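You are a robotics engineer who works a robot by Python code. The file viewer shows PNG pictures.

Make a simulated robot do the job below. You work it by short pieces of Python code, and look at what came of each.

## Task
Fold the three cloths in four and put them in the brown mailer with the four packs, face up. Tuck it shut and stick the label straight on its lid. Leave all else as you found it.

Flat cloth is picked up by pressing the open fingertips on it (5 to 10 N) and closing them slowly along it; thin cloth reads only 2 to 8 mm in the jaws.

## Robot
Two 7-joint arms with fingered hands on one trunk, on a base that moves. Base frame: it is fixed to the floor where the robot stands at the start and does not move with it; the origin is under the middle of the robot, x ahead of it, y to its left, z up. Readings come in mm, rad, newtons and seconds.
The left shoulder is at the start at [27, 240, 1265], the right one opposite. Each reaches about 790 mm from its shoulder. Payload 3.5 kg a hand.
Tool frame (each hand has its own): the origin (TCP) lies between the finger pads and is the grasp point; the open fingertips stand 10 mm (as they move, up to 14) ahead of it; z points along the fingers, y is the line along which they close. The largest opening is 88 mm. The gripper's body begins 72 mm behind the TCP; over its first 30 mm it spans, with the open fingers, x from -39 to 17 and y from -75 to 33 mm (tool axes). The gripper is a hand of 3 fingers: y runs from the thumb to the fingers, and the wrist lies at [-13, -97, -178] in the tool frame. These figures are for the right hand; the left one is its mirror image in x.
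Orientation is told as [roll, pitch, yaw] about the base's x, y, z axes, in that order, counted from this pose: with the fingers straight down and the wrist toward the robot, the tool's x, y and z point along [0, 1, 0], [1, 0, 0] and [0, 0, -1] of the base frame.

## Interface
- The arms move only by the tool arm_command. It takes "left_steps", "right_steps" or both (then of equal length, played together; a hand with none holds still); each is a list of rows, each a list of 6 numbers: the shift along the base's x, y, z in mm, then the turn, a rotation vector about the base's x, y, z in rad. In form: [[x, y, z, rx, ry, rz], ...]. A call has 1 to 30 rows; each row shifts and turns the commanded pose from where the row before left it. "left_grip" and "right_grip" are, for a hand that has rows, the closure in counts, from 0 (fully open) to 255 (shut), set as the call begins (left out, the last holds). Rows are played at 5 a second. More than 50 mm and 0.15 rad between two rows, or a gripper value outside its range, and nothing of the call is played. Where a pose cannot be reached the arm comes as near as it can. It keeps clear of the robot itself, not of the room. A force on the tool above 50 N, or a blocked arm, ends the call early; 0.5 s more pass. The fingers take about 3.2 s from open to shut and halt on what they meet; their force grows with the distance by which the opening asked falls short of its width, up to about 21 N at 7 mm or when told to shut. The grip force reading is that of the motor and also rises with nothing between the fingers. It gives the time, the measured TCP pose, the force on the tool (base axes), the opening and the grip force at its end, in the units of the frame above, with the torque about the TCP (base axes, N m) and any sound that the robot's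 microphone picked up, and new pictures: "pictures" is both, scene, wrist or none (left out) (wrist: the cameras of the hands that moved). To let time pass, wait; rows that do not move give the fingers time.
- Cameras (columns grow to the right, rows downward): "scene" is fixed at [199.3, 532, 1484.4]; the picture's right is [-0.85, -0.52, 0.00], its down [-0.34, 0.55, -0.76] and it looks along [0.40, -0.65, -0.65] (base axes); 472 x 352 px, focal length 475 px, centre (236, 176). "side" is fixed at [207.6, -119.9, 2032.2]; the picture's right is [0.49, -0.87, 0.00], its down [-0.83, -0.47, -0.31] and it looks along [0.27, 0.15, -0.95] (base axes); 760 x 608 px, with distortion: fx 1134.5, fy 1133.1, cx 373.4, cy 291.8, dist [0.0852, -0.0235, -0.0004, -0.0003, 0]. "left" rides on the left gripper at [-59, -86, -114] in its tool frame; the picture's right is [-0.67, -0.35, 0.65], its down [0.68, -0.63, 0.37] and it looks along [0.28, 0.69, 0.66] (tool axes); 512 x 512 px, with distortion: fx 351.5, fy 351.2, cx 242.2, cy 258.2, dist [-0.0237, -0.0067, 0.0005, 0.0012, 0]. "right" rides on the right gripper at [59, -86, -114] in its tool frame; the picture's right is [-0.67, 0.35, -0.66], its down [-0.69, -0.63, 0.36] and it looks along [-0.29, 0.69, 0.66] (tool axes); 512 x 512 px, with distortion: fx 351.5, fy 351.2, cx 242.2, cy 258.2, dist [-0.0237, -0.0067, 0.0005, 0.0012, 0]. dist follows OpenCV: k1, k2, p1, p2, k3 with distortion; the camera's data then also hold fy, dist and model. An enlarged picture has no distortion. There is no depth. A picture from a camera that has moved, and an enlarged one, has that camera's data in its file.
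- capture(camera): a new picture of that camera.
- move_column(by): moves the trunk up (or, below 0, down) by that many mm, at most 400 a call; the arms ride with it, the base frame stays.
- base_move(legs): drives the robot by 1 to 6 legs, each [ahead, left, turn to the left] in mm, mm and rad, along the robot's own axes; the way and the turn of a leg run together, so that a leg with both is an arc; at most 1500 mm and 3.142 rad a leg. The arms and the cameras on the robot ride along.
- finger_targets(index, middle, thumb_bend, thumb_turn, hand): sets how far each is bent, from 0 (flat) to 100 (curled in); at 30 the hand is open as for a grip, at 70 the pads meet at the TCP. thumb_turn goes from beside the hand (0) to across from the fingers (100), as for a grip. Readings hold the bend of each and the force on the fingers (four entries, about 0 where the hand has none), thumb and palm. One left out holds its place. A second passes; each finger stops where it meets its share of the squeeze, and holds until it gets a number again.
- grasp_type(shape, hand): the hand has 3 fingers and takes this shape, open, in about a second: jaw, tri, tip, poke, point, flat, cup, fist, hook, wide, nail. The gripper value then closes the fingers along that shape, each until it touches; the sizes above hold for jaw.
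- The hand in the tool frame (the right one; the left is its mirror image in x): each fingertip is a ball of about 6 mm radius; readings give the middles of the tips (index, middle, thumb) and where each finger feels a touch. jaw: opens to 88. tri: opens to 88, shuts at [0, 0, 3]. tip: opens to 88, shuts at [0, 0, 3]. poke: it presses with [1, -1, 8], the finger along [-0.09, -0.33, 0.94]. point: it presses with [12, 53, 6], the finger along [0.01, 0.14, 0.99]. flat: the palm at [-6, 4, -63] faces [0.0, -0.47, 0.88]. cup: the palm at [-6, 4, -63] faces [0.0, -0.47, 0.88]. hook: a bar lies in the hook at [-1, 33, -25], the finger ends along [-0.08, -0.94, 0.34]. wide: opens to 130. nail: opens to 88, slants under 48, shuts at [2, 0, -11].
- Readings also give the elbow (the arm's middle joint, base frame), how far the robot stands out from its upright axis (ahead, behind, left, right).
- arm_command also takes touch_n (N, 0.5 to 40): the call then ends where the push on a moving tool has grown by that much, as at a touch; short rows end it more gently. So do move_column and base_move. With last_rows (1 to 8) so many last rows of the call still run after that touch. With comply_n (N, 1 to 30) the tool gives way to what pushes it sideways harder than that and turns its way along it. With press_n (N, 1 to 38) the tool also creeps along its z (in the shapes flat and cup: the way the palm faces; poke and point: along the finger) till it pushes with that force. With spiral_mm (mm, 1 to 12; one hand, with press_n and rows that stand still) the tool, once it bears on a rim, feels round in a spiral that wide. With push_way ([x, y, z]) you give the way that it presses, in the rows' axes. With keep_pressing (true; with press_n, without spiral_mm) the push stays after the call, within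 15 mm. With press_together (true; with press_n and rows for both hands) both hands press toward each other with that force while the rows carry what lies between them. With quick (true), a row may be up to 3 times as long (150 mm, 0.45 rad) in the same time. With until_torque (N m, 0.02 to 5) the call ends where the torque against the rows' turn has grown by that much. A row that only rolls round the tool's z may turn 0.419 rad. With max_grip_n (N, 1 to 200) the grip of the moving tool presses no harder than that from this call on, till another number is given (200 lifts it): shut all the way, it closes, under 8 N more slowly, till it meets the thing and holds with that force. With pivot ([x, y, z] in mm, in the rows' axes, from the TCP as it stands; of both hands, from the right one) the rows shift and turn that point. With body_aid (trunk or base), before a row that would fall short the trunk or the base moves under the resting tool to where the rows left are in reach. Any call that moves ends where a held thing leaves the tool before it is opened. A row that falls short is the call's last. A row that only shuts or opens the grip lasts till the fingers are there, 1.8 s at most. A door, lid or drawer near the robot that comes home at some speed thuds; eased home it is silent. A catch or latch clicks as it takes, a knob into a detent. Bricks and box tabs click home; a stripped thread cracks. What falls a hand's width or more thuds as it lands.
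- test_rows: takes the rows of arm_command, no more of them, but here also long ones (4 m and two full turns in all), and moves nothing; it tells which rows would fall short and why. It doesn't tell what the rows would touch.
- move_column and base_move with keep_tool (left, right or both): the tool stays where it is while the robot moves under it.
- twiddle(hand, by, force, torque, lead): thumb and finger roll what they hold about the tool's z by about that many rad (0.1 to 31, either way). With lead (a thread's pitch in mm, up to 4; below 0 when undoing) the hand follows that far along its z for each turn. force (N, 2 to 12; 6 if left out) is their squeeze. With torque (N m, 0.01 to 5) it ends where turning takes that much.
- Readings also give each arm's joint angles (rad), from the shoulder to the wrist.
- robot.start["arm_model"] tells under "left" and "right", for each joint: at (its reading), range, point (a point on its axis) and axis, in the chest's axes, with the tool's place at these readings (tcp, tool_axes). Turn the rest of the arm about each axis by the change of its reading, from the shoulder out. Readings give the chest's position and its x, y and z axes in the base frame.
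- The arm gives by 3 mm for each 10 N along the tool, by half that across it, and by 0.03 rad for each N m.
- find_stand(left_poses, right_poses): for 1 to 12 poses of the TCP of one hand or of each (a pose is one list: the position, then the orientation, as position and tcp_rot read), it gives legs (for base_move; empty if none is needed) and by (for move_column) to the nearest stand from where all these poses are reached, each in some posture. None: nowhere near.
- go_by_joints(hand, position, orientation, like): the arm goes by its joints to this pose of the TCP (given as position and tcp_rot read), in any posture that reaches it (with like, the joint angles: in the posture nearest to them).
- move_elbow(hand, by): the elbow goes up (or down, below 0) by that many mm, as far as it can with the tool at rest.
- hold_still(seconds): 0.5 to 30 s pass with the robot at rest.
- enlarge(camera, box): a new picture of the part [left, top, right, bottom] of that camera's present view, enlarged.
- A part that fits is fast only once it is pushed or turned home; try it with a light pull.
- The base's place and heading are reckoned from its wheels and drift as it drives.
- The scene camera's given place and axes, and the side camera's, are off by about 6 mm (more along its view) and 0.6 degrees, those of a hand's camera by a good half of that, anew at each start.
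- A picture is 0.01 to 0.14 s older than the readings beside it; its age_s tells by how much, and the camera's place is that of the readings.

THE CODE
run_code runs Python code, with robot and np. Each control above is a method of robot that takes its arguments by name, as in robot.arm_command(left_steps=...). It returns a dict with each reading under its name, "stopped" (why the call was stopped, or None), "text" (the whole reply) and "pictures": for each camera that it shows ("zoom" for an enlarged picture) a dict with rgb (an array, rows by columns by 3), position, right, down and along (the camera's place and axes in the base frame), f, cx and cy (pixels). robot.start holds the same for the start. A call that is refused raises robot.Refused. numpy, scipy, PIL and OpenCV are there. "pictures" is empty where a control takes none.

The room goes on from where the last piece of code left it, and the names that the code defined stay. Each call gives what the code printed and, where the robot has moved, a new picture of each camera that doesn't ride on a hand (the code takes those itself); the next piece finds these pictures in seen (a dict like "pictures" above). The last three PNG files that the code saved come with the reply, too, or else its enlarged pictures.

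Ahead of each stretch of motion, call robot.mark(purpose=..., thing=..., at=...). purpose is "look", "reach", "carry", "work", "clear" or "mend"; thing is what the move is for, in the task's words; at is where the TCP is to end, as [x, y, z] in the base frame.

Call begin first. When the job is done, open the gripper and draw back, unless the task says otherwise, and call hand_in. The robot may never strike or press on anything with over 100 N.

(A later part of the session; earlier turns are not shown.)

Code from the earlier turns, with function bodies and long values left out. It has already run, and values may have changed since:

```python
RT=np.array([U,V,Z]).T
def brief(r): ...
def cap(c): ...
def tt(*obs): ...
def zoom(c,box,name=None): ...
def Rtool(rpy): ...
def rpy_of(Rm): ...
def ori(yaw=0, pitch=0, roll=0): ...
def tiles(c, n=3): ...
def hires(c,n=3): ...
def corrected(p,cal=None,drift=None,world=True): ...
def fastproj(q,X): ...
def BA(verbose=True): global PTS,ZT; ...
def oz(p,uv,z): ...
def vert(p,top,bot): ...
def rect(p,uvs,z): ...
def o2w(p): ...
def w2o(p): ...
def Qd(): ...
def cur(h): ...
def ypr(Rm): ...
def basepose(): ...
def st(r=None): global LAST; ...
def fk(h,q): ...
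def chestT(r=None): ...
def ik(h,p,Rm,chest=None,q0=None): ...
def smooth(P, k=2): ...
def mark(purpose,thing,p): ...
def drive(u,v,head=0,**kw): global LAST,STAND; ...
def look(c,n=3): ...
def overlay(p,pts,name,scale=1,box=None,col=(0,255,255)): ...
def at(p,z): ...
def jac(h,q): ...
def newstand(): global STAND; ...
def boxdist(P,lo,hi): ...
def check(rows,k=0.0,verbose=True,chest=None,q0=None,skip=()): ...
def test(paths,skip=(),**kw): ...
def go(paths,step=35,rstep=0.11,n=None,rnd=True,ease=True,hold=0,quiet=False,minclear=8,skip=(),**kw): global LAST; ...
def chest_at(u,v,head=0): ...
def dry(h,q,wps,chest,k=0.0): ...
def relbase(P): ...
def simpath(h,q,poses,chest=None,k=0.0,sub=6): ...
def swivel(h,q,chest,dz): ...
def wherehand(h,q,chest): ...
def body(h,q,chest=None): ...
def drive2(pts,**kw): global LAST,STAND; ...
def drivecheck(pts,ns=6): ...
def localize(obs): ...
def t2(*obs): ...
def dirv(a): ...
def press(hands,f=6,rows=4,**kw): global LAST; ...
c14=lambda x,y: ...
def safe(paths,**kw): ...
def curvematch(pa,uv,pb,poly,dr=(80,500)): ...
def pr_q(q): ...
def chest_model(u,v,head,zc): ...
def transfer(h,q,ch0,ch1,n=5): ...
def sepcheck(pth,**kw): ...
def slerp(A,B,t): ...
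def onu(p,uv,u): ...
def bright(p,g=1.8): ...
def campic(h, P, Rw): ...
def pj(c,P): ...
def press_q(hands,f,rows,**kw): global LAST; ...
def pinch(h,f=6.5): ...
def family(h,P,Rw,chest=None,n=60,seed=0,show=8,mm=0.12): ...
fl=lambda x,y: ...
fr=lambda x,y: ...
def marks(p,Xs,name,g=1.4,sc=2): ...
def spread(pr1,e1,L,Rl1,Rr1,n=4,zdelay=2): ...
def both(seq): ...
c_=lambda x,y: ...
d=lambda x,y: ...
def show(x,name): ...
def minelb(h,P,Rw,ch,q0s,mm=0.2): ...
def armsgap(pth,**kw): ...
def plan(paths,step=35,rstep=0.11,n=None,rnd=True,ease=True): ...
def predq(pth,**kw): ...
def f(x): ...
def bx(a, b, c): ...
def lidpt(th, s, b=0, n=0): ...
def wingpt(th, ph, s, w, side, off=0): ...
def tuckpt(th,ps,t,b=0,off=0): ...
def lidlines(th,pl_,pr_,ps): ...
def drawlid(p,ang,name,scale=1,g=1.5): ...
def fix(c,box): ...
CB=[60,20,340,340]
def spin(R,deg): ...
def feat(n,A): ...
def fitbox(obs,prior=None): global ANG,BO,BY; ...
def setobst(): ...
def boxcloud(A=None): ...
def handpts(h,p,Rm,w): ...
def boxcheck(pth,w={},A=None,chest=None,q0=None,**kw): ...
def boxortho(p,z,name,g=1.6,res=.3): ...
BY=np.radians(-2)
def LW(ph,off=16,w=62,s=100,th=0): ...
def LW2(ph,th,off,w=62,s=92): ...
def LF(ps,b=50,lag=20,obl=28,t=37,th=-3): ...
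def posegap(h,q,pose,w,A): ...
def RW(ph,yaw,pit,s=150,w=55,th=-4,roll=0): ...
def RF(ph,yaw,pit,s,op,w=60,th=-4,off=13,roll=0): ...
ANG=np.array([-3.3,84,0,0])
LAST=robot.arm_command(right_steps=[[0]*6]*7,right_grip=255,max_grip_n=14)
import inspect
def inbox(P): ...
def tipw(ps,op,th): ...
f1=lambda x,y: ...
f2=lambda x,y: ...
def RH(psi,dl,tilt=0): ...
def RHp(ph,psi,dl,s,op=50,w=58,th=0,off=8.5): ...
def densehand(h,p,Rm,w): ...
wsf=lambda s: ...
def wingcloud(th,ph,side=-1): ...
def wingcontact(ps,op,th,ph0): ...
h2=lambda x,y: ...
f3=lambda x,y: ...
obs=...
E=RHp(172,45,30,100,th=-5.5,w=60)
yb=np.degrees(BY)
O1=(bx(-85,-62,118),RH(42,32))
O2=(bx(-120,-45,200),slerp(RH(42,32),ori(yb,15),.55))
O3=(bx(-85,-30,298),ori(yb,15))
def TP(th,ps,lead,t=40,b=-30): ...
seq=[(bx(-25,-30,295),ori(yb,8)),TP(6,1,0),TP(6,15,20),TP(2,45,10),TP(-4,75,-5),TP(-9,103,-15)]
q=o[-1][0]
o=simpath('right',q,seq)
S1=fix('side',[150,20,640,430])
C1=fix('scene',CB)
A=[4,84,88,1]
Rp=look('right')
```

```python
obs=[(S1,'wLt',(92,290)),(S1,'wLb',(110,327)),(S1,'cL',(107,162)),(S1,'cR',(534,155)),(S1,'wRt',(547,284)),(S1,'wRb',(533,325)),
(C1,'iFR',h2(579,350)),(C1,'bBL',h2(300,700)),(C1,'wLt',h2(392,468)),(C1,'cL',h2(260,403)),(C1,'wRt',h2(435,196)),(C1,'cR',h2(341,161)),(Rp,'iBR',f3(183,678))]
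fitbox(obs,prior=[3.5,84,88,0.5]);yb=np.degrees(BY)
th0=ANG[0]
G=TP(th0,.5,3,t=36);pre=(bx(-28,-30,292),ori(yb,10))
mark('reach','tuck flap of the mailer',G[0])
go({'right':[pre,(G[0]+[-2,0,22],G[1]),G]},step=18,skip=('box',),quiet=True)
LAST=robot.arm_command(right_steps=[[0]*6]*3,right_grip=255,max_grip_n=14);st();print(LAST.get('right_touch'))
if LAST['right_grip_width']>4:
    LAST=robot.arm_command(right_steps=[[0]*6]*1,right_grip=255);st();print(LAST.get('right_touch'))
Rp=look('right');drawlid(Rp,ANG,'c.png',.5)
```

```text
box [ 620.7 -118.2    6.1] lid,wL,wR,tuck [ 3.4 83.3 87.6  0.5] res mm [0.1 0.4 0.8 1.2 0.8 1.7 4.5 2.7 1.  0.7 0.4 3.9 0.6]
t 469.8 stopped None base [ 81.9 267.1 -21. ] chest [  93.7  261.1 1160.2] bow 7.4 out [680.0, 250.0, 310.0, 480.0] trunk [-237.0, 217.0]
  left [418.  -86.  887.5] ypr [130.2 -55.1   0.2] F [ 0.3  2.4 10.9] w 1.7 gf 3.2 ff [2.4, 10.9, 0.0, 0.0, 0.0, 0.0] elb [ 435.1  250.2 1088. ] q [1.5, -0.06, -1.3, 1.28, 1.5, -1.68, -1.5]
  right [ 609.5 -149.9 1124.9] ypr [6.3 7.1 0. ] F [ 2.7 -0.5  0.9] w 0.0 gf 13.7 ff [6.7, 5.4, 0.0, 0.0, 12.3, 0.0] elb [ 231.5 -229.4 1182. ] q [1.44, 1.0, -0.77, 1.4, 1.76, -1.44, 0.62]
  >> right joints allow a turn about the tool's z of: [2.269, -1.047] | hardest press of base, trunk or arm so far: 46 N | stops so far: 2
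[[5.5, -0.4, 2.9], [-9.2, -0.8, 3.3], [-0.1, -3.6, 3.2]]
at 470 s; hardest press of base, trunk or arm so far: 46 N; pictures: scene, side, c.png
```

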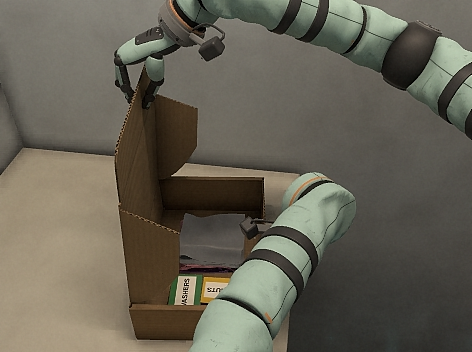

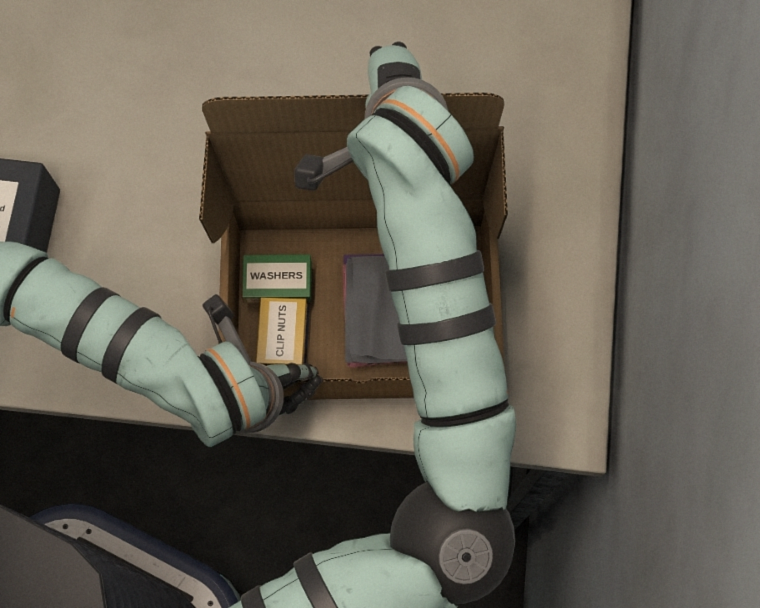

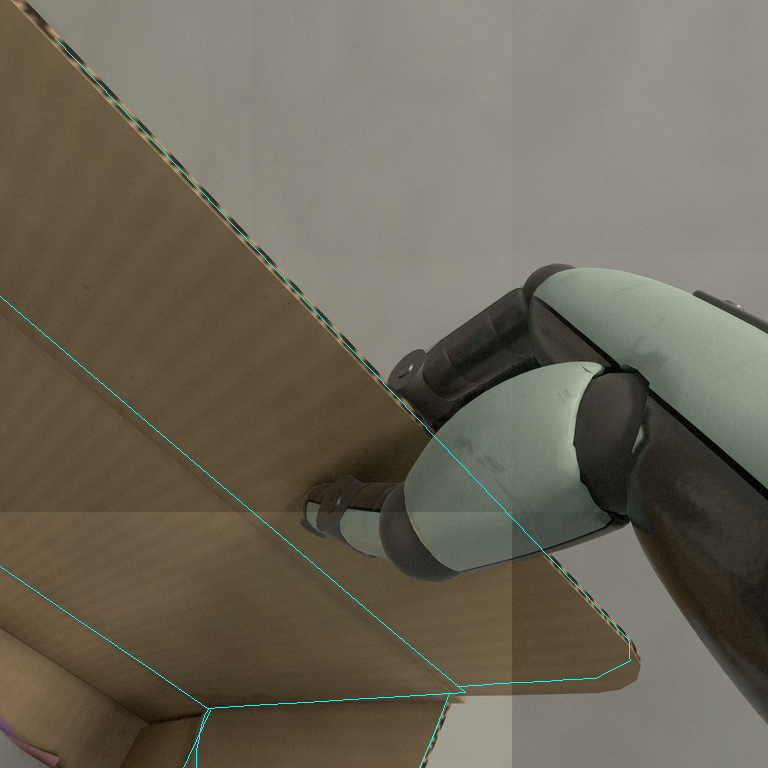

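```python
def TP(th,ps,lead,t=38,b=-30,s0=196.5):
    R_=ori(yb,th+ps+lead);p=np.radians(ps)
    return (lidpt(th,s0+t*np.cos(p),b,t*np.sin(p))-RT.T@R_@[0,-2,3],R_)
print(TP(th0+.6,.5,3)[0],cur('right')[0])
WPS=[TP(4.5,10,22),TP(3,38,20)]
mark('work','tuck flap of the mailer',WPS[-1][0])
go({'right':WPS},step=8,rstep=.07,skip=('box',),touch_n=14)
S1=fix('side',[150,20,640,430]);C1=fix('scene',CB)
A=[3,84,88,38]
drawlid(S1,A,'a.png');drawlid(C1,A,'b.png',2)
Rp=look('right');drawlid(Rp,A,'c.png',.5);print(LAST.get('right_touch'),LAST['right_fingertips'])
```

```text
[ 608.9 -149.7 1125.1] [ 609.5 -149.9 1124.9]
t 473.3 stopped None base [ 81.9 267.1 -21. ] chest [  92.4  261.  1160.2] bow 7.3 out [640.0, 250.0, 310.0, 530.0] trunk [-237.0, 217.0]
  left [418.1 -86.  887.7] ypr [130.2 -55.1   0.2] F [ 0.3 -0.9  9.2] w 1.7 gf 3.8 ff [0.5, 11.0, 0.0, 0.0, 0.1, 0.0] elb [ 436.4  250.7 1088. ] q [1.5, -0.05, -1.3, 1.28, 1.5, -1.67, -1.5]
  right [ 585.3 -152.2 1117.6] ypr [ 5.9 60.2  0. ] F [ 4.6 -0.4  3.5] w 0.0 gf 13.9 ff [13.0, 5.2, 0.0, 0.0, 18.5, 0.0] elb [ 123.8 -234.9 1014. ] q [0.66, 0.91, -0.26, 1.89, 0.67, -0.42, 0.61]
  >> right joints allow a turn about the tool's z of: [0.698, -4.712] | hardest press of base, trunk or arm so far: 46 N | stops so far: 2
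[[8.2, 13.3, -31.4], [-9.2, -1.5, 1.9], [-0.6, -5.3, 3.7]] [[4.5, 2.6, 3.1], [-8.9, 2.3, 4.3], [0.2, -8.6, 1.9]]
at 473 s; hardest press of base, trunk or arm so far: 46 N; pictures: scene, side, a.png, b.png, c.png
```

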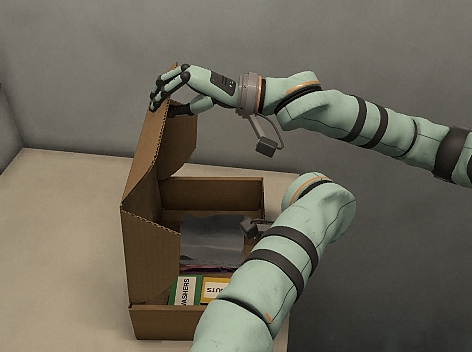

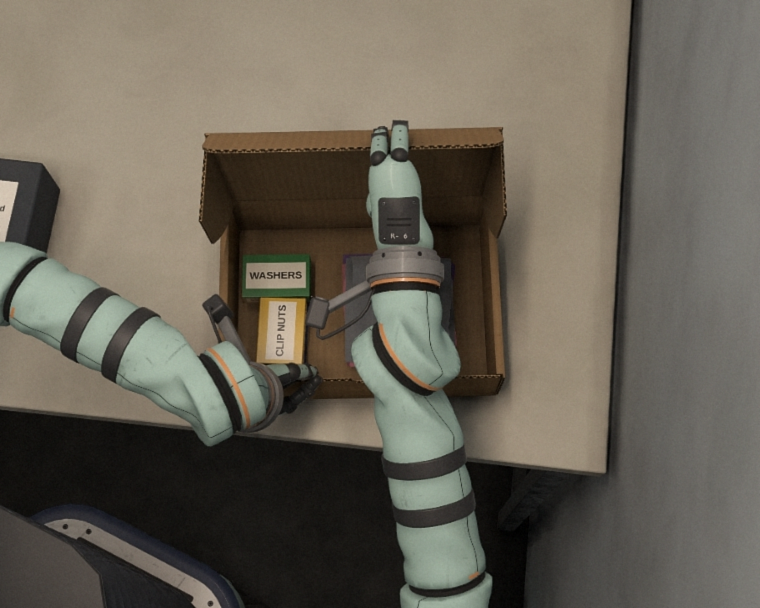

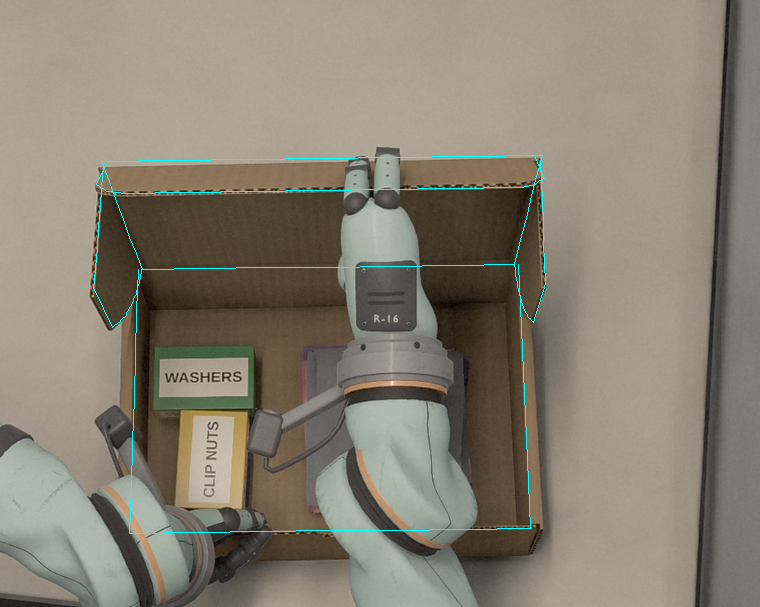

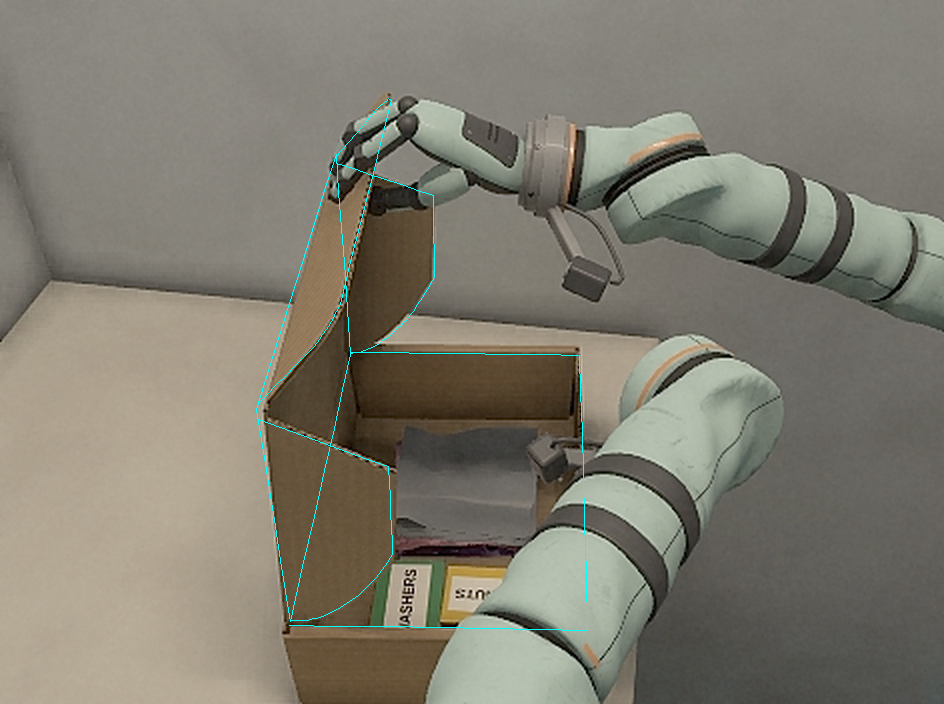

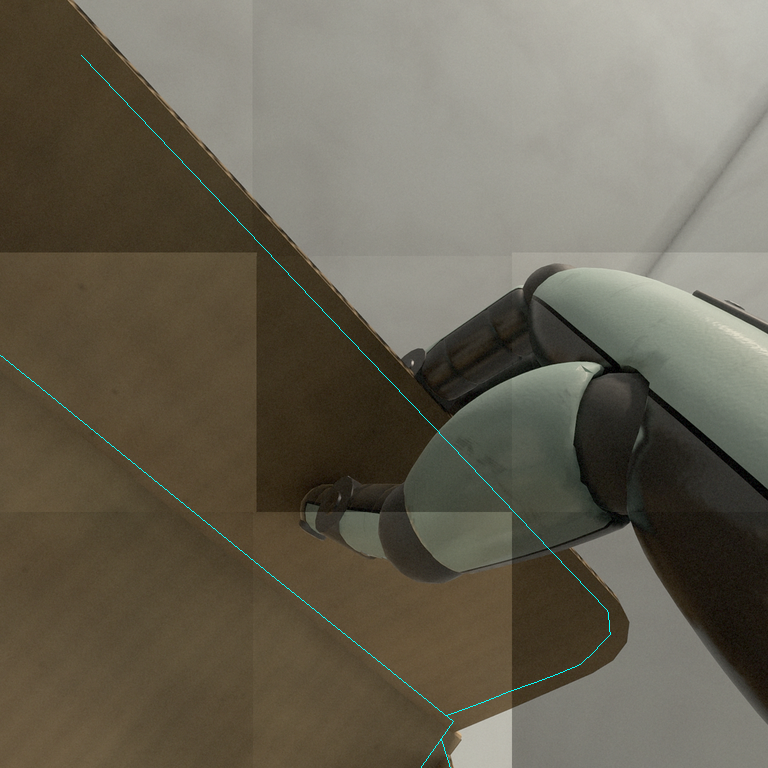

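```python
WPS=[TP(0,60,8),TP(-4,83,-4),TP(-8,105,-16)]
q=LAST['right_joint angles'];o=simpath('right',q,WPS)
for i,(ps,A) in enumerate(zip(WPS,[[0,84,88,60],[-4,84,88,83],[-8,84,88,105]])):
    print(ps[0].round(),ypr(ps[1]),posegap('right',o[6*i+5][0],ps,2,A),round(o[6*i+5][2],1),o[6*i+5][0].round(2))
mark('work','tuck flap of the mailer',WPS[-1][0])
go({'right':WPS},step=6,rstep=.05,skip=('box',),touch_n=14)
S1=fix('side',[150,20,640,430]);C1=fix('scene',CB)
A=[-8,84,88,105]
drawlid(S1,A,'a.png');drawlid(C1,A,'b.png',2)
Rp=look('right');drawlid(Rp,A,'c.png',.5);print(LAST.get('right_touch'),LAST['right_fingertips'])
```

```text
[ 589. -152. 1106.] [ 6.1 68.  -0. ] ({'panel': (29, 'ttip'), 'tuck': (-1, 'ttip')}, (44, 'cam', 'fore')) 0.1 [ 0.6  0.8 -0.2  1.8  0.5 -0.2  0.5]
[ 598. -151. 1094.] [ 6.1 75.   0. ] ({'panel': (31, 'ttip'), 'tuck': (0, 'ttip')}, (47, 'cam', 'wrist')) 0.1 [ 0.6  0.7 -0.2  1.7  0.4 -0.   0.4]
[ 611. -149. 1080.] [ 6.1 81.  -0. ] ({'panel': (29, 'ttip'), 'tuck': (0, 'tip2')}, (56, 'cam', 'cam')) 0.1 [ 0.6  0.6 -0.2  1.6  0.3  0.2  0.3]
t 475.9 stopped None base [ 81.9 267.1 -21. ] chest [  91.8  261.6 1160.2] bow 7.3 out [660.0, 250.0, 310.0, 460.0] trunk [-237.0, 217.0]
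  left [417.8 -85.8 887.4] ypr [130.2 -55.1   0.2] F [ 1.2 -1.5 10.1] w 1.3 gf 3.0 ff [1.9, 10.5, 0.0, 0.0, 0.1, 0.0] elb [ 435.1  250.2 1087. ] q [1.5, -0.06, -1.3, 1.27, 1.5, -1.67, -1.51]
  right [ 611.2 -148.2 1083.4] ypr [ 8.4 82.1 -2.2] F [-0.1  2.  10.5] w 0.0 gf 13.7 ff [9.4, 9.7, 0.0, 0.0, 11.4, 0.0] elb [ 145.3 -171.2  945. ] q [0.58, 0.6, -0.23, 1.62, 0.32, 0.23, 0.3]
  >> right joints allow a turn about the tool's z of: [0.524, -4.014] | hardest press of base, trunk or arm so far: 46 N | stops so far: 2
[[4.7, -0.4, 3.1], [-12.3, -0.2, 4.6], [0.0, -3.4, 1.4]] [[4.4, 3.3, 2.4], [-11.5, 3.7, 2.6], [-0.3, -7.6, 1.8]]
at 476 s; hardest press of base, trunk or arm so far: 46 N; pictures: scene, side, a.png, b.png, c.png
```

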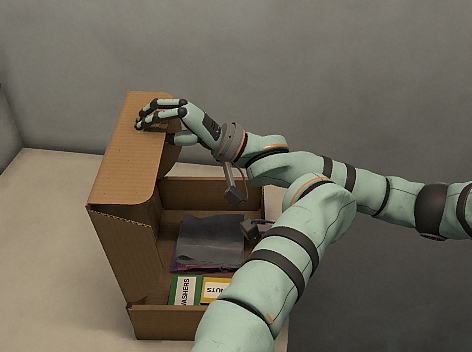

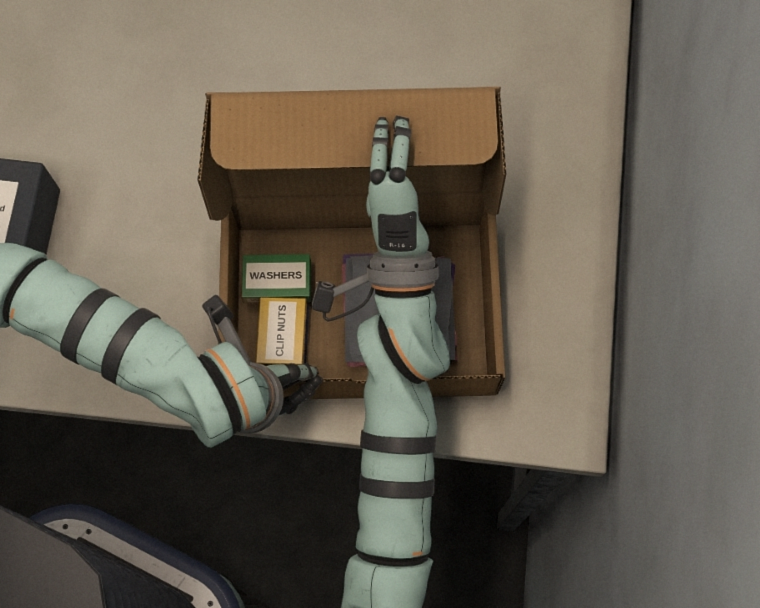

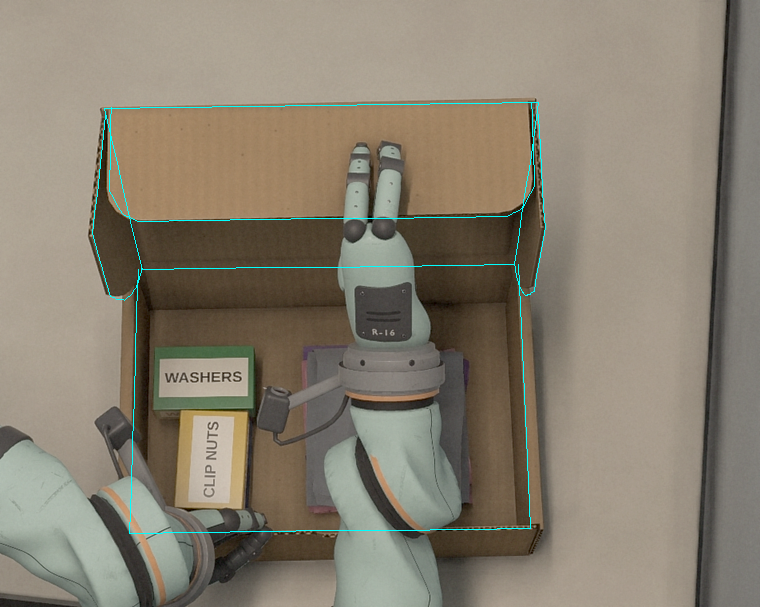

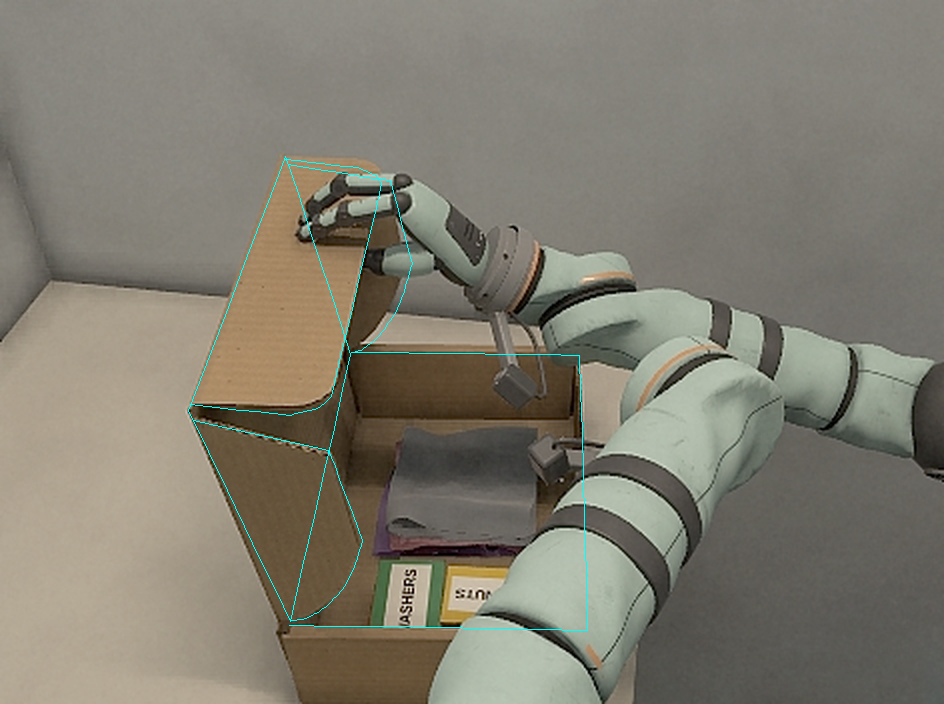

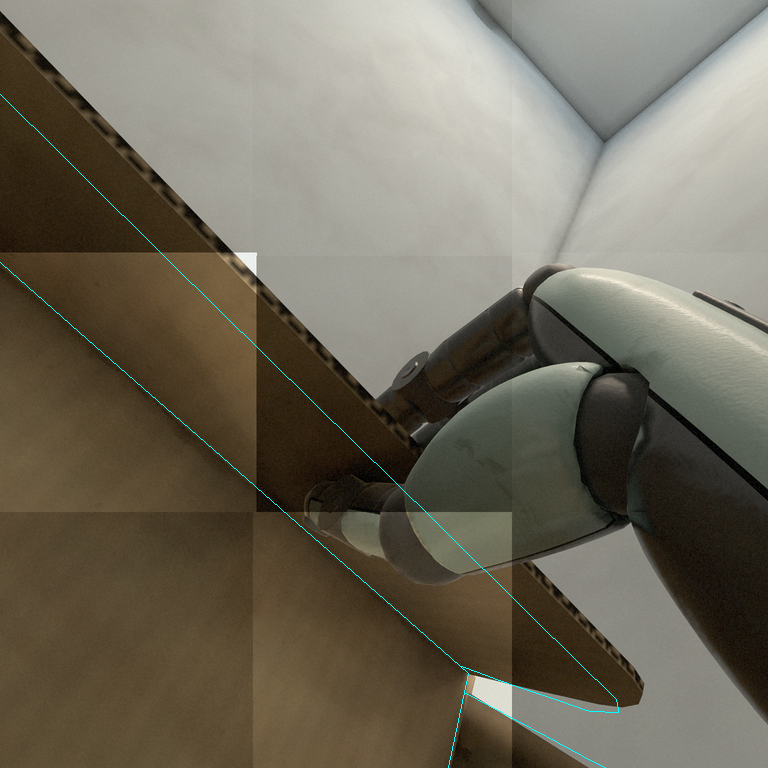

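```python
def TC(th,ps,rho=-15,t=55,b=45,op=52,lift=0,pitch=None,s0=198.5):
    R_=ori(yb,th+rho if pitch is None else pitch);p=np.radians(ps);off=8+lift
    P=lidpt(th,s0+t*np.cos(p)+off*np.sin(p),b,t*np.sin(p)-off*np.cos(p))
    return (P-RT.T@R_@[0,-(op/2+6.5),3],R_)
def LP(a,b,c,yaw=166,pit=-55):
    R_=ori(yaw,pit);return (bx(a,b,c+6.2)-RT.T@R_@[9,6,3],R_)
lw=[(cur('left')[0]+[-5,8,26],ori(136,-55)),LP(-205,135,30,155),LP(-193,146,16)]
ql=LAST['left_joint angles'];ol=simpath('left',ql,lw+[LP(-193,146,0)])
for i,ps in enumerate(lw+[LP(-193,146,0)]): print('L',ps[0].round(),posegap('left',ol[6*i+5][0],ps,0,[3,84,88,52]),round(ol[6*i+5][2],1),ol[6*i+5][0].round(2))
dry('left',ql,lw,chestT());qlf=ol[-1][0]
for A in ([30,86,88,102],[50,88,88,106],[69,89,89,106],[76,89,89,103]): print(A,posegap('left',qlf,LP(-193,146,0),0,A)[0])
rw=[TP(-3,78,0),TP(1,55,5),TP(2,52,0,t=100,b=-15),TC(3,52,pitch=18,t=85,lift=22,b=15),TC(3,52,pitch=2,t=58,lift=14)]
cw=[TC(3,52,pitch=2,t=57),TC(12,72,pitch=3,t=56),TC(21,91,pitch=8),TC(32,103),TC(50,106),TC(67,106),TC(73,105)]
As=[[-3,84,88,78],[1,84,88,55],[3,84,88,52],[3,84,88,52],[3,84,88,52],[3,84,88,52],[12,84,88,72],[21,84,88,91],[32,86,88,103],[50,88,88,106],[67,89,89,106],[73,89,89,105]]
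q=LAST['right_joint angles'];o=simpath('right',q,rw+cw)
def gap2(qr,ql_): return min((round(np.linalg.norm(a[0]-b[0])-a[1]-b[1]),a[2],b[2]) for a in body('right',qr) for b in body('left',ql_))
for i,(ps,A) in enumerate(zip(rw+cw,As)):
    print(ps[0].round(),ypr(ps[1]),posegap('right',o[6*i+5][0],ps,52,A)[0],gap2(o[6*i+5][0],qlf),round(o[6*i+5][2],1),o[6*i+5][0].round(2))
dry('right',q,rw+cw,chestT())
```

```text
L [413. -78. 913.] ({'walls': (11, 'tip')}, (62, 'wrist', 'fore')) 0.0 [ 1.6 -0.1 -1.3  1.3  1.6 -1.8 -1.3]
L [407.   2. 931.] ({'walls': (28, 'tip')}, (122, 'palm', 'cam')) 0.2 [ 1.6  0.1 -1.4  1.6  1.8 -1.9 -0.7]
L [416.  15. 917.] ({'walls': (15, 'tip')}, (114, 'wrist', 'cam')) 0.0 [ 1.6  0.1 -1.4  1.6  1.8 -1.9 -0.6]
L [416.  15. 901.] ({'walls': (0, 'tip')}, (111, 'wrist', 'cam')) 0.0 [ 1.6  0.1 -1.4  1.6  1.7 -1.9 -0.6]
  left {} elbows [[437.0, 246.0, 1105.0], [469.0, 273.0, 1133.0], [468.0, 272.0, 1133.0]] err 0.0 lim {}
[30, 86, 88, 102] {'walls': (0, 'tip')}
[50, 88, 88, 106] {'tuck': (26, 'tip2'), 'wL': (19, 'tip2'), 'walls': (0, 'tip')}
[69, 89, 89, 106] {'panel': (22, 'tmcp'), 'tuck': (9, 'tip'), 'wL': (7, 'ttip'), 'walls': (0, 'tip')}
[76, 89, 89, 103] {'panel': (12, 'tip2'), 'tuck': (9, 'tip'), 'wL': (7, 'ttip'), 'walls': (0, 'tip')}
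[ 595. -151. 1097.] [ 6.1 75.   0. ] {'tuck': (24, 'ttip')} (97, 'cam', 'wrist') 0.1 [ 0.6  0.7 -0.2  1.8  0.4 -0.   0.4]
[ 588. -152. 1109.] [ 6.1 61.   0. ] {'tuck': (24, 'ttip')} (93, 'cam', 'fore') 0.0 [ 0.7  0.9 -0.3  1.9  0.6 -0.4  0.6]
[ 534. -143. 1147.] [ 6.1 54.   0. ] {'tuck': (28, 'ttip')} (70, 'cam', 'fore') 0.0 [ 0.6  1.1 -0.2  2.1  0.8 -0.6  0.8]
[ 587. -107. 1172.] [ 6.1 18.   0. ] {'tuck': (24, 'ttip')} (152, 'upper', 'fore') 0.0 [ 1.4  1.1 -0.7  1.7  1.6 -1.4  0.8]
[ 603.  -75. 1142.] [6.1 2.  0. ] {'tuck': (15, 'ttip')} (127, 'upper', 'fore') 0.0 [ 1.6  0.9 -0.8  1.4  1.8 -1.6  0.9]
[ 596.  -76. 1130.] [6.1 2.  0. ] {'tuck': (2, 'ttip')} (130, 'upper', 'fore') 0.0 [ 1.5  0.9 -0.8  1.5  1.8 -1.6  0.9]
[ 552.  -80. 1101.] [6.1 3.  0. ] {'panel': (13, 'tip'), 'tuck': (2, 'ttip')} (116, 'cam', 'fore') 0.1 [ 1.4  1.1 -0.8  1.8  1.7 -1.5  1. ]
[ 523.  -83. 1068.] [6.1 8.  0. ] {'panel': (4, 'tip'), 'tuck': (2, 'ttip')} (64, 'cam', 'fore') 0.2 [ 1.2  1.2 -0.8  2.   1.6 -1.4  1. ]
[ 497.  -86. 1035.] [ 6.1 17.   0. ] {'panel': (3, 'tip'), 'tuck': (2, 'ttip')} (12, 'cam', 'fore') 0.0 [ 1.   1.2 -0.7  2.2  1.3 -1.1  1. ]
[460. -90. 990.] [ 6.1 35.  -0. ] {'panel': (2, 'tip'), 'tuck': (2, 'ttip')} (10, 'cam', 'wrist') 0.0 [ 0.4  1.2 -0.5  2.3  0.6 -0.8  1.1]
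[437. -93. 939.] [ 6.1 52.   0. ] {'panel': (2, 'tip'), 'tuck': (2, 'ttip'), 'walls': (17, 'ttip')} (61, 'cam', 'palm') 0.0 [ 0.   0.9 -0.3  2.2 -0.1 -0.3  1. ]
[432. -93. 920.] [ 6.1 58.   0. ] {'panel': (3, 'tip'), 'tuck': (2, 'ttip'), 'walls': (-3, 'ttip')} (71, 'cam', 'palm') 0.1 [-0.1  0.7 -0.2  2.1 -0.2 -0.   0.9]
  right {} elbows [[128.0, -193.0, 958.0], [123.0, -232.0, 1007.0], [89.0, -261.0, 1052.0], [209.0, -244.0, 1183.0], [261.0, -206.0, 1203.0], [254.0, -212.0, 1196.0], [214.0, -241.0, 1180.0], [172.0, -261.0, 1157.0], [121.0, -274.0, 1128.0], [33.0, -266.0, 1062.0], [-40.0, -190.0, 957.0], [-54.0, -148.0, 925.0]] err 0.2 lim {}
at 476 s; hardest press of base, trunk or arm so far: 46 N; pictures: none, as the robot has not moved
```

```python
for ly,lp in [(150,-55),(145,-60),(138,-60)]:
    lw=[(cur('left')[0]+[-5,8,26],ori(133,-55)),LP(-205,135,30,ly-3,lp),LP(-195,146,16,ly,lp)]
    ol=simpath('left',ql,lw+[LP(-195,146,0,ly,lp)]);qlf=ol[-1][0]
    print(ly,lp,[posegap('left',qlf,LP(-195,146,0,ly,lp),0,A)[0] for A in ([50,88,88,106],[69,89,89,106],[76,89,89,103])])
    for b,rho in [(20,-15),(20,-24),(32,-24)]:
        cw=[TC(3,52,pitch=2,t=57,b=b),TC(12,72,pitch=3,t=56,b=b),TC(21,91,pitch=6,b=b),TC(32,103,rho,b=b),TC(50,106,rho,b=b),TC(67,106,rho,b=b),TC(73,105,rho,b=b)]
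        o=simpath('right',q,rw+cw)
        print('  ',b,rho,min(gap2(x[0],qlf) for x in o[30:]),o[-1][0].round(2),o[-1][1][3].round())
print(robot.start.keys())
```

```text
150 -55 [{'tuck': (26, 'tip2'), 'wL': (19, 'tip2'), 'walls': (0, 'tip')}, {'panel': (23, 'tmcp'), 'tuck': (9, 'tip'), 'wL': (5, 'ttip'), 'walls': (0, 'tip')}, {'panel': (12, 'tip2'), 'tuck': (9, 'tip'), 'wL': (5, 'ttip'), 'walls': (0, 'tip')}]
   20 -15 (41, 'cam', 'fore') [-0.1  0.8 -0.2  2.1 -0.   0.   0.7] [ -52. -161.  934.]
   20 -24 (41, 'cam', 'fore') [ 0.   0.9 -0.3  2.1  0.1 -0.2  0.8] [ -40. -196.  963.]
   32 -24 (29, 'cam', 'fore') [ 0.   0.9 -0.3  2.2  0.  -0.2  0.9] [ -40. -193.  961.]
145 -60 [{'tuck': (28, 'tip2'), 'wL': (21, 'tip2'), 'walls': (0, 'tip')}, {'panel': (28, 'tmcp'), 'tuck': (9, 'tip'), 'wL': (4, 'ttip'), 'walls': (0, 'tip')}, {'panel': (14, 'tip2'), 'tuck': (9, 'tip'), 'wL': (5, 'ttip'), 'walls': (0, 'tip')}]
   20 -15 (58, 'cam', 'fore') [-0.1  0.8 -0.2  2.1 -0.   0.   0.7] [ -52. -161.  934.]
   20 -24 (58, 'cam', 'fore') [ 0.   0.9 -0.3  2.1  0.1 -0.2  0.8] [ -40. -196.  963.]
   32 -24 (46, 'cam', 'fore') [ 0.   0.9 -0.3  2.2  0.  -0.2  0.9] [ -40. -193.  961.]
138 -60 [{'tuck': (27, 'tip2'), 'wL': (20, 'tip2'), 'walls': (0, 'tip')}, {'panel': (28, 'tmcp'), 'tuck': (9, 'tip'), 'wL': (3, 'ttip'), 'walls': (0, 'tip')}, {'panel': (14, 'tip2'), 'tuck': (9, 'tip'), 'wL': (4, 'ttip'), 'walls': (0, 'tip')}]
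   20 -15 (67, 'cam', 'fore') [-0.1  0.8 -0.2  2.1 -0.   0.   0.7] [ -52. -161.  934.]
   20 -24 (67, 'cam', 'fore') [ 0.   0.9 -0.3  2.1  0.1 -0.2  0.8] [ -40. -196.  963.]
   32 -24 (55, 'cam', 'fore') [ 0.   0.9 -0.3  2.2  0.  -0.2  0.9] [ -40. -193.  961.]
dict_keys(['stopped', 'text', 'clock', 'left_position', 'left_tcp_rot', 'left_ft_force', 'left_moment', 'left_grip_width', 'left_gripper_force', 'left_shape', 'left_bend', 'left_finger forces', 'left_fingertips', 'left_joint angles', 'left_elbow', 'right_position', 'right_tcp_rot', 'right_ft_force', 'right_moment', 'right_grip_width', 'right_gripper_force', 'right_shape', 'right_bend', 'right_finger forces', 'right_fingertips', 'right_joint angles', 'right_elbow', 'trunk travel left (down, up)', 'robot x, y, heading', 'stands out', 'chest position', 'chest axes', 'pictures', 'arm_model'])
at 476 s; hardest press of base, trunk or arm so far: 46 N; pictures: none, as the robot has not moved
```

```python
LY,LPI=148,-58;BB=30
mark('clear','tuck flap of the mailer',TP(1,55,5)[0])
go({'right':[TP(-3,78,0),TP(1,55,5)]},n=9,ease=False,right_grip=105,skip=('box',))
S1=fix('side',[150,20,640,430]);C1=fix('scene',CB)
A=[0,84,88,52]
drawlid(S1,A,'a.png');drawlid(C1,A,'b.png',2);print(LAST.get('right_touch'))
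```

```text
t 478.1 stopped None base [ 81.9 267.1 -21. ] chest [  92.9  260.9 1160.2] bow 7.4 out [650.0, 250.0, 310.0, 530.0] trunk [-237.0, 217.0]
  left [417.8 -85.8 887.4] ypr [130.2 -55.1   0.2] F [ 0.8  0.3 10.9] w 1.3 gf 3.3 ff [2.4, 10.8, 0.0, 0.0, 0.1, 0.0] elb [ 436.4  250.7 1088. ] q [1.5, -0.06, -1.3, 1.28, 1.5, -1.68, -1.5]
  right [ 589.2 -152.2 1105.5] ypr [ 5.6 60.9  0.3] F [ 2.7 -1.1 -0.8] w 52.5 gf 0.1 ff [0.0, 0.0, 0.1, 0.0, 0.0, 0.0] elb [ 124.  -229.5 1005. ] q [0.64, 0.88, -0.26, 1.87, 0.63, -0.38, 0.58]
  >> right joints allow a turn about the tool's z of: [0.698, -4.712] | hardest press of base, trunk or arm so far: 46 N | stops so far: 2
None
at 478 s; hardest press of base, trunk or arm so far: 46 N; pictures: scene, side, a.png, b.png
```

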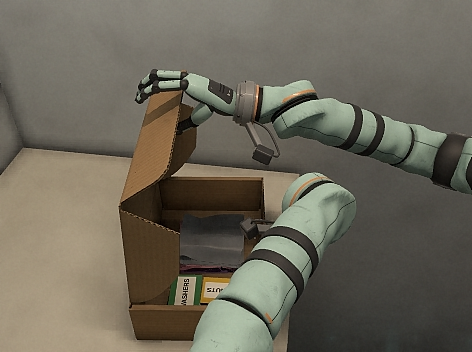

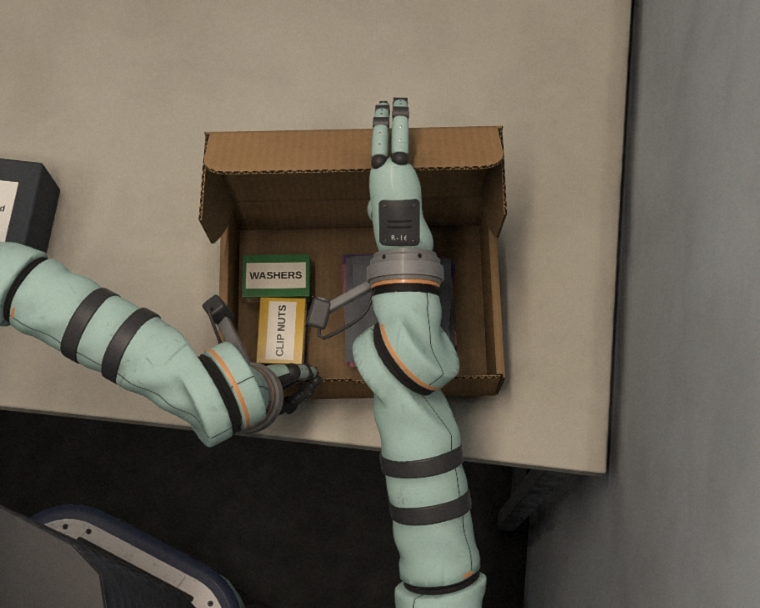

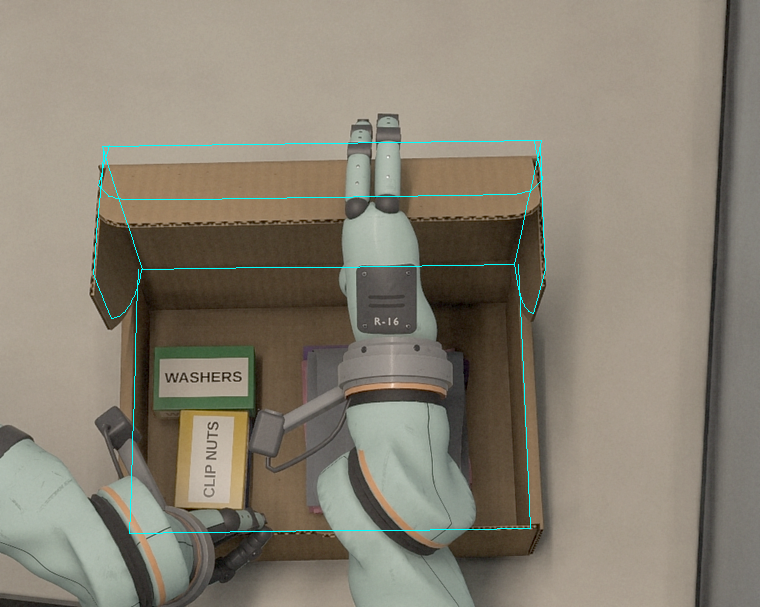

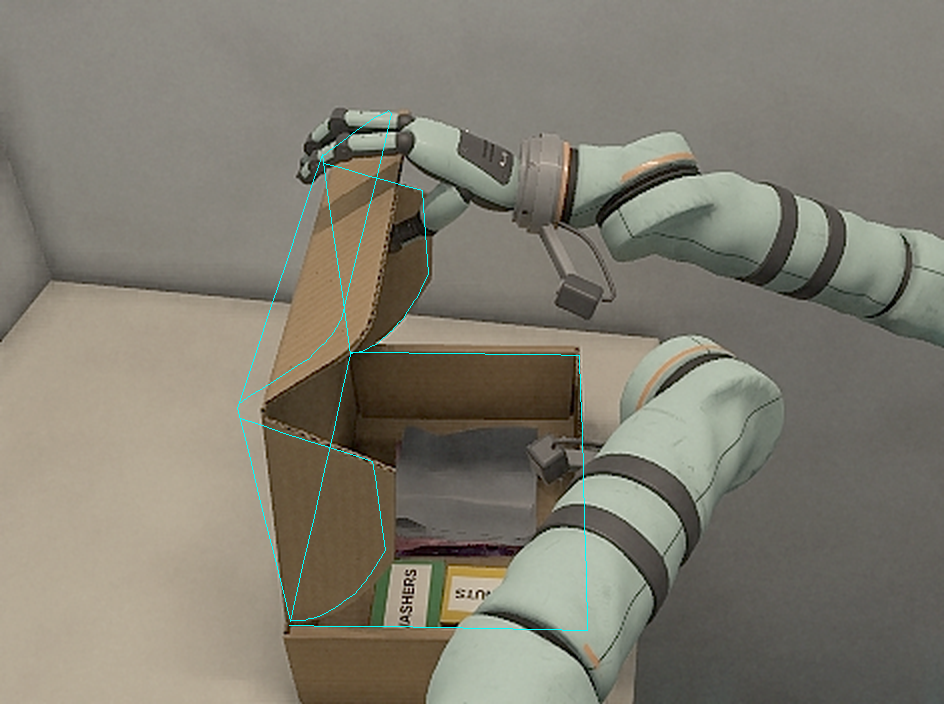

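```python
ANG=np.array([3.6,83.3,87.6,54.])
rw=[TP(3.6,54,-6,t=98,b=-15),TC(3.6,54,pitch=24,t=88,lift=12,b=10),TC(3.6,54,pitch=3,t=59,lift=12,b=BB)]
lw=[(cur('left')[0]+[-5,8,26],ori(133,-55)),LP(-203,122,30,LY-4,LPI),LP(-195,146,14,LY,LPI)]
pth={'left':lw,'right':rw}
boxcheck(pth,{'left':0,'right':52},step=22,rstep=.11)
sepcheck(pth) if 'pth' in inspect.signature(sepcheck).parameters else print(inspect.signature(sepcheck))
```

```text
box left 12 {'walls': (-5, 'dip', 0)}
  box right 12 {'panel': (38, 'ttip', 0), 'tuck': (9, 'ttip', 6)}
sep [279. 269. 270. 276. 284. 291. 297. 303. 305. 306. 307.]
at 478 s; hardest press of base, trunk or arm so far: 46 N; pictures: none, as the robot has not moved
```

```python
mark('reach','tuck flap and corner of the mailer',rw[-1][0])
go(pth,step=22,rstep=.11,skip=('box',))
S1=fix('side',[150,20,640,430]);Lp=look('left');Rp=look('right')
drawlid(S1,ANG,'a.png');drawlid(Lp,ANG,'b.png',.67);drawlid(Rp,ANG,'c.png',.5);print(LAST['left_fingertips'],LAST['right_fingertips'])
```

```text
t 480.9 stopped None base [ 81.9 267.1 -21. ] chest [  94.4  260.6 1161.4] bow 7.4 out [670.0, 250.0, 300.0, 460.0] trunk [-237.0, 217.0]
  left [417.7  12.4 911.3] ypr [147.7 -57.7   0. ] F [0.7 0.3 0.7] w 3.6 gf 20.9 ff [0.0, 0.1, 0.0, 0.0, 0.1, 0.0] elb [ 483.1  291.8 1136. ] q [1.62, 0.18, -1.45, 1.75, 1.62, -1.79, -0.84]
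  right [ 598.5  -91.1 1139.2] ypr [6.  2.6 0.2] F [ 0.5 -2.6 -1. ] w 52.5 gf 0.0 ff [0.1, 0.0, 0.0, 0.0, 0.0, 0.0] elb [ 248.5 -214.8 1202. ] q [1.54, 0.95, -0.84, 1.49, 1.81, -1.59, 0.85]
  >> left joints allow a turn about the tool's z of: [0.873, -2.618] | right joints allow a turn about the tool's z of: [2.094, -1.396] | hardest press of base, trunk or arm so far: 46 N | stops so far: 2
[[-6.0, -1.0, 1.8], [8.6, 0.3, 1.9], [-0.4, -12.0, 0.3]] [[5.0, 32.2, 2.5], [-9.6, 32.3, 3.2], [-0.1, -32.2, 2.8]]
at 481 s; hardest press of base, trunk or arm so far: 46 N; pictures: scene, side, a.png, b.png, c.png
```

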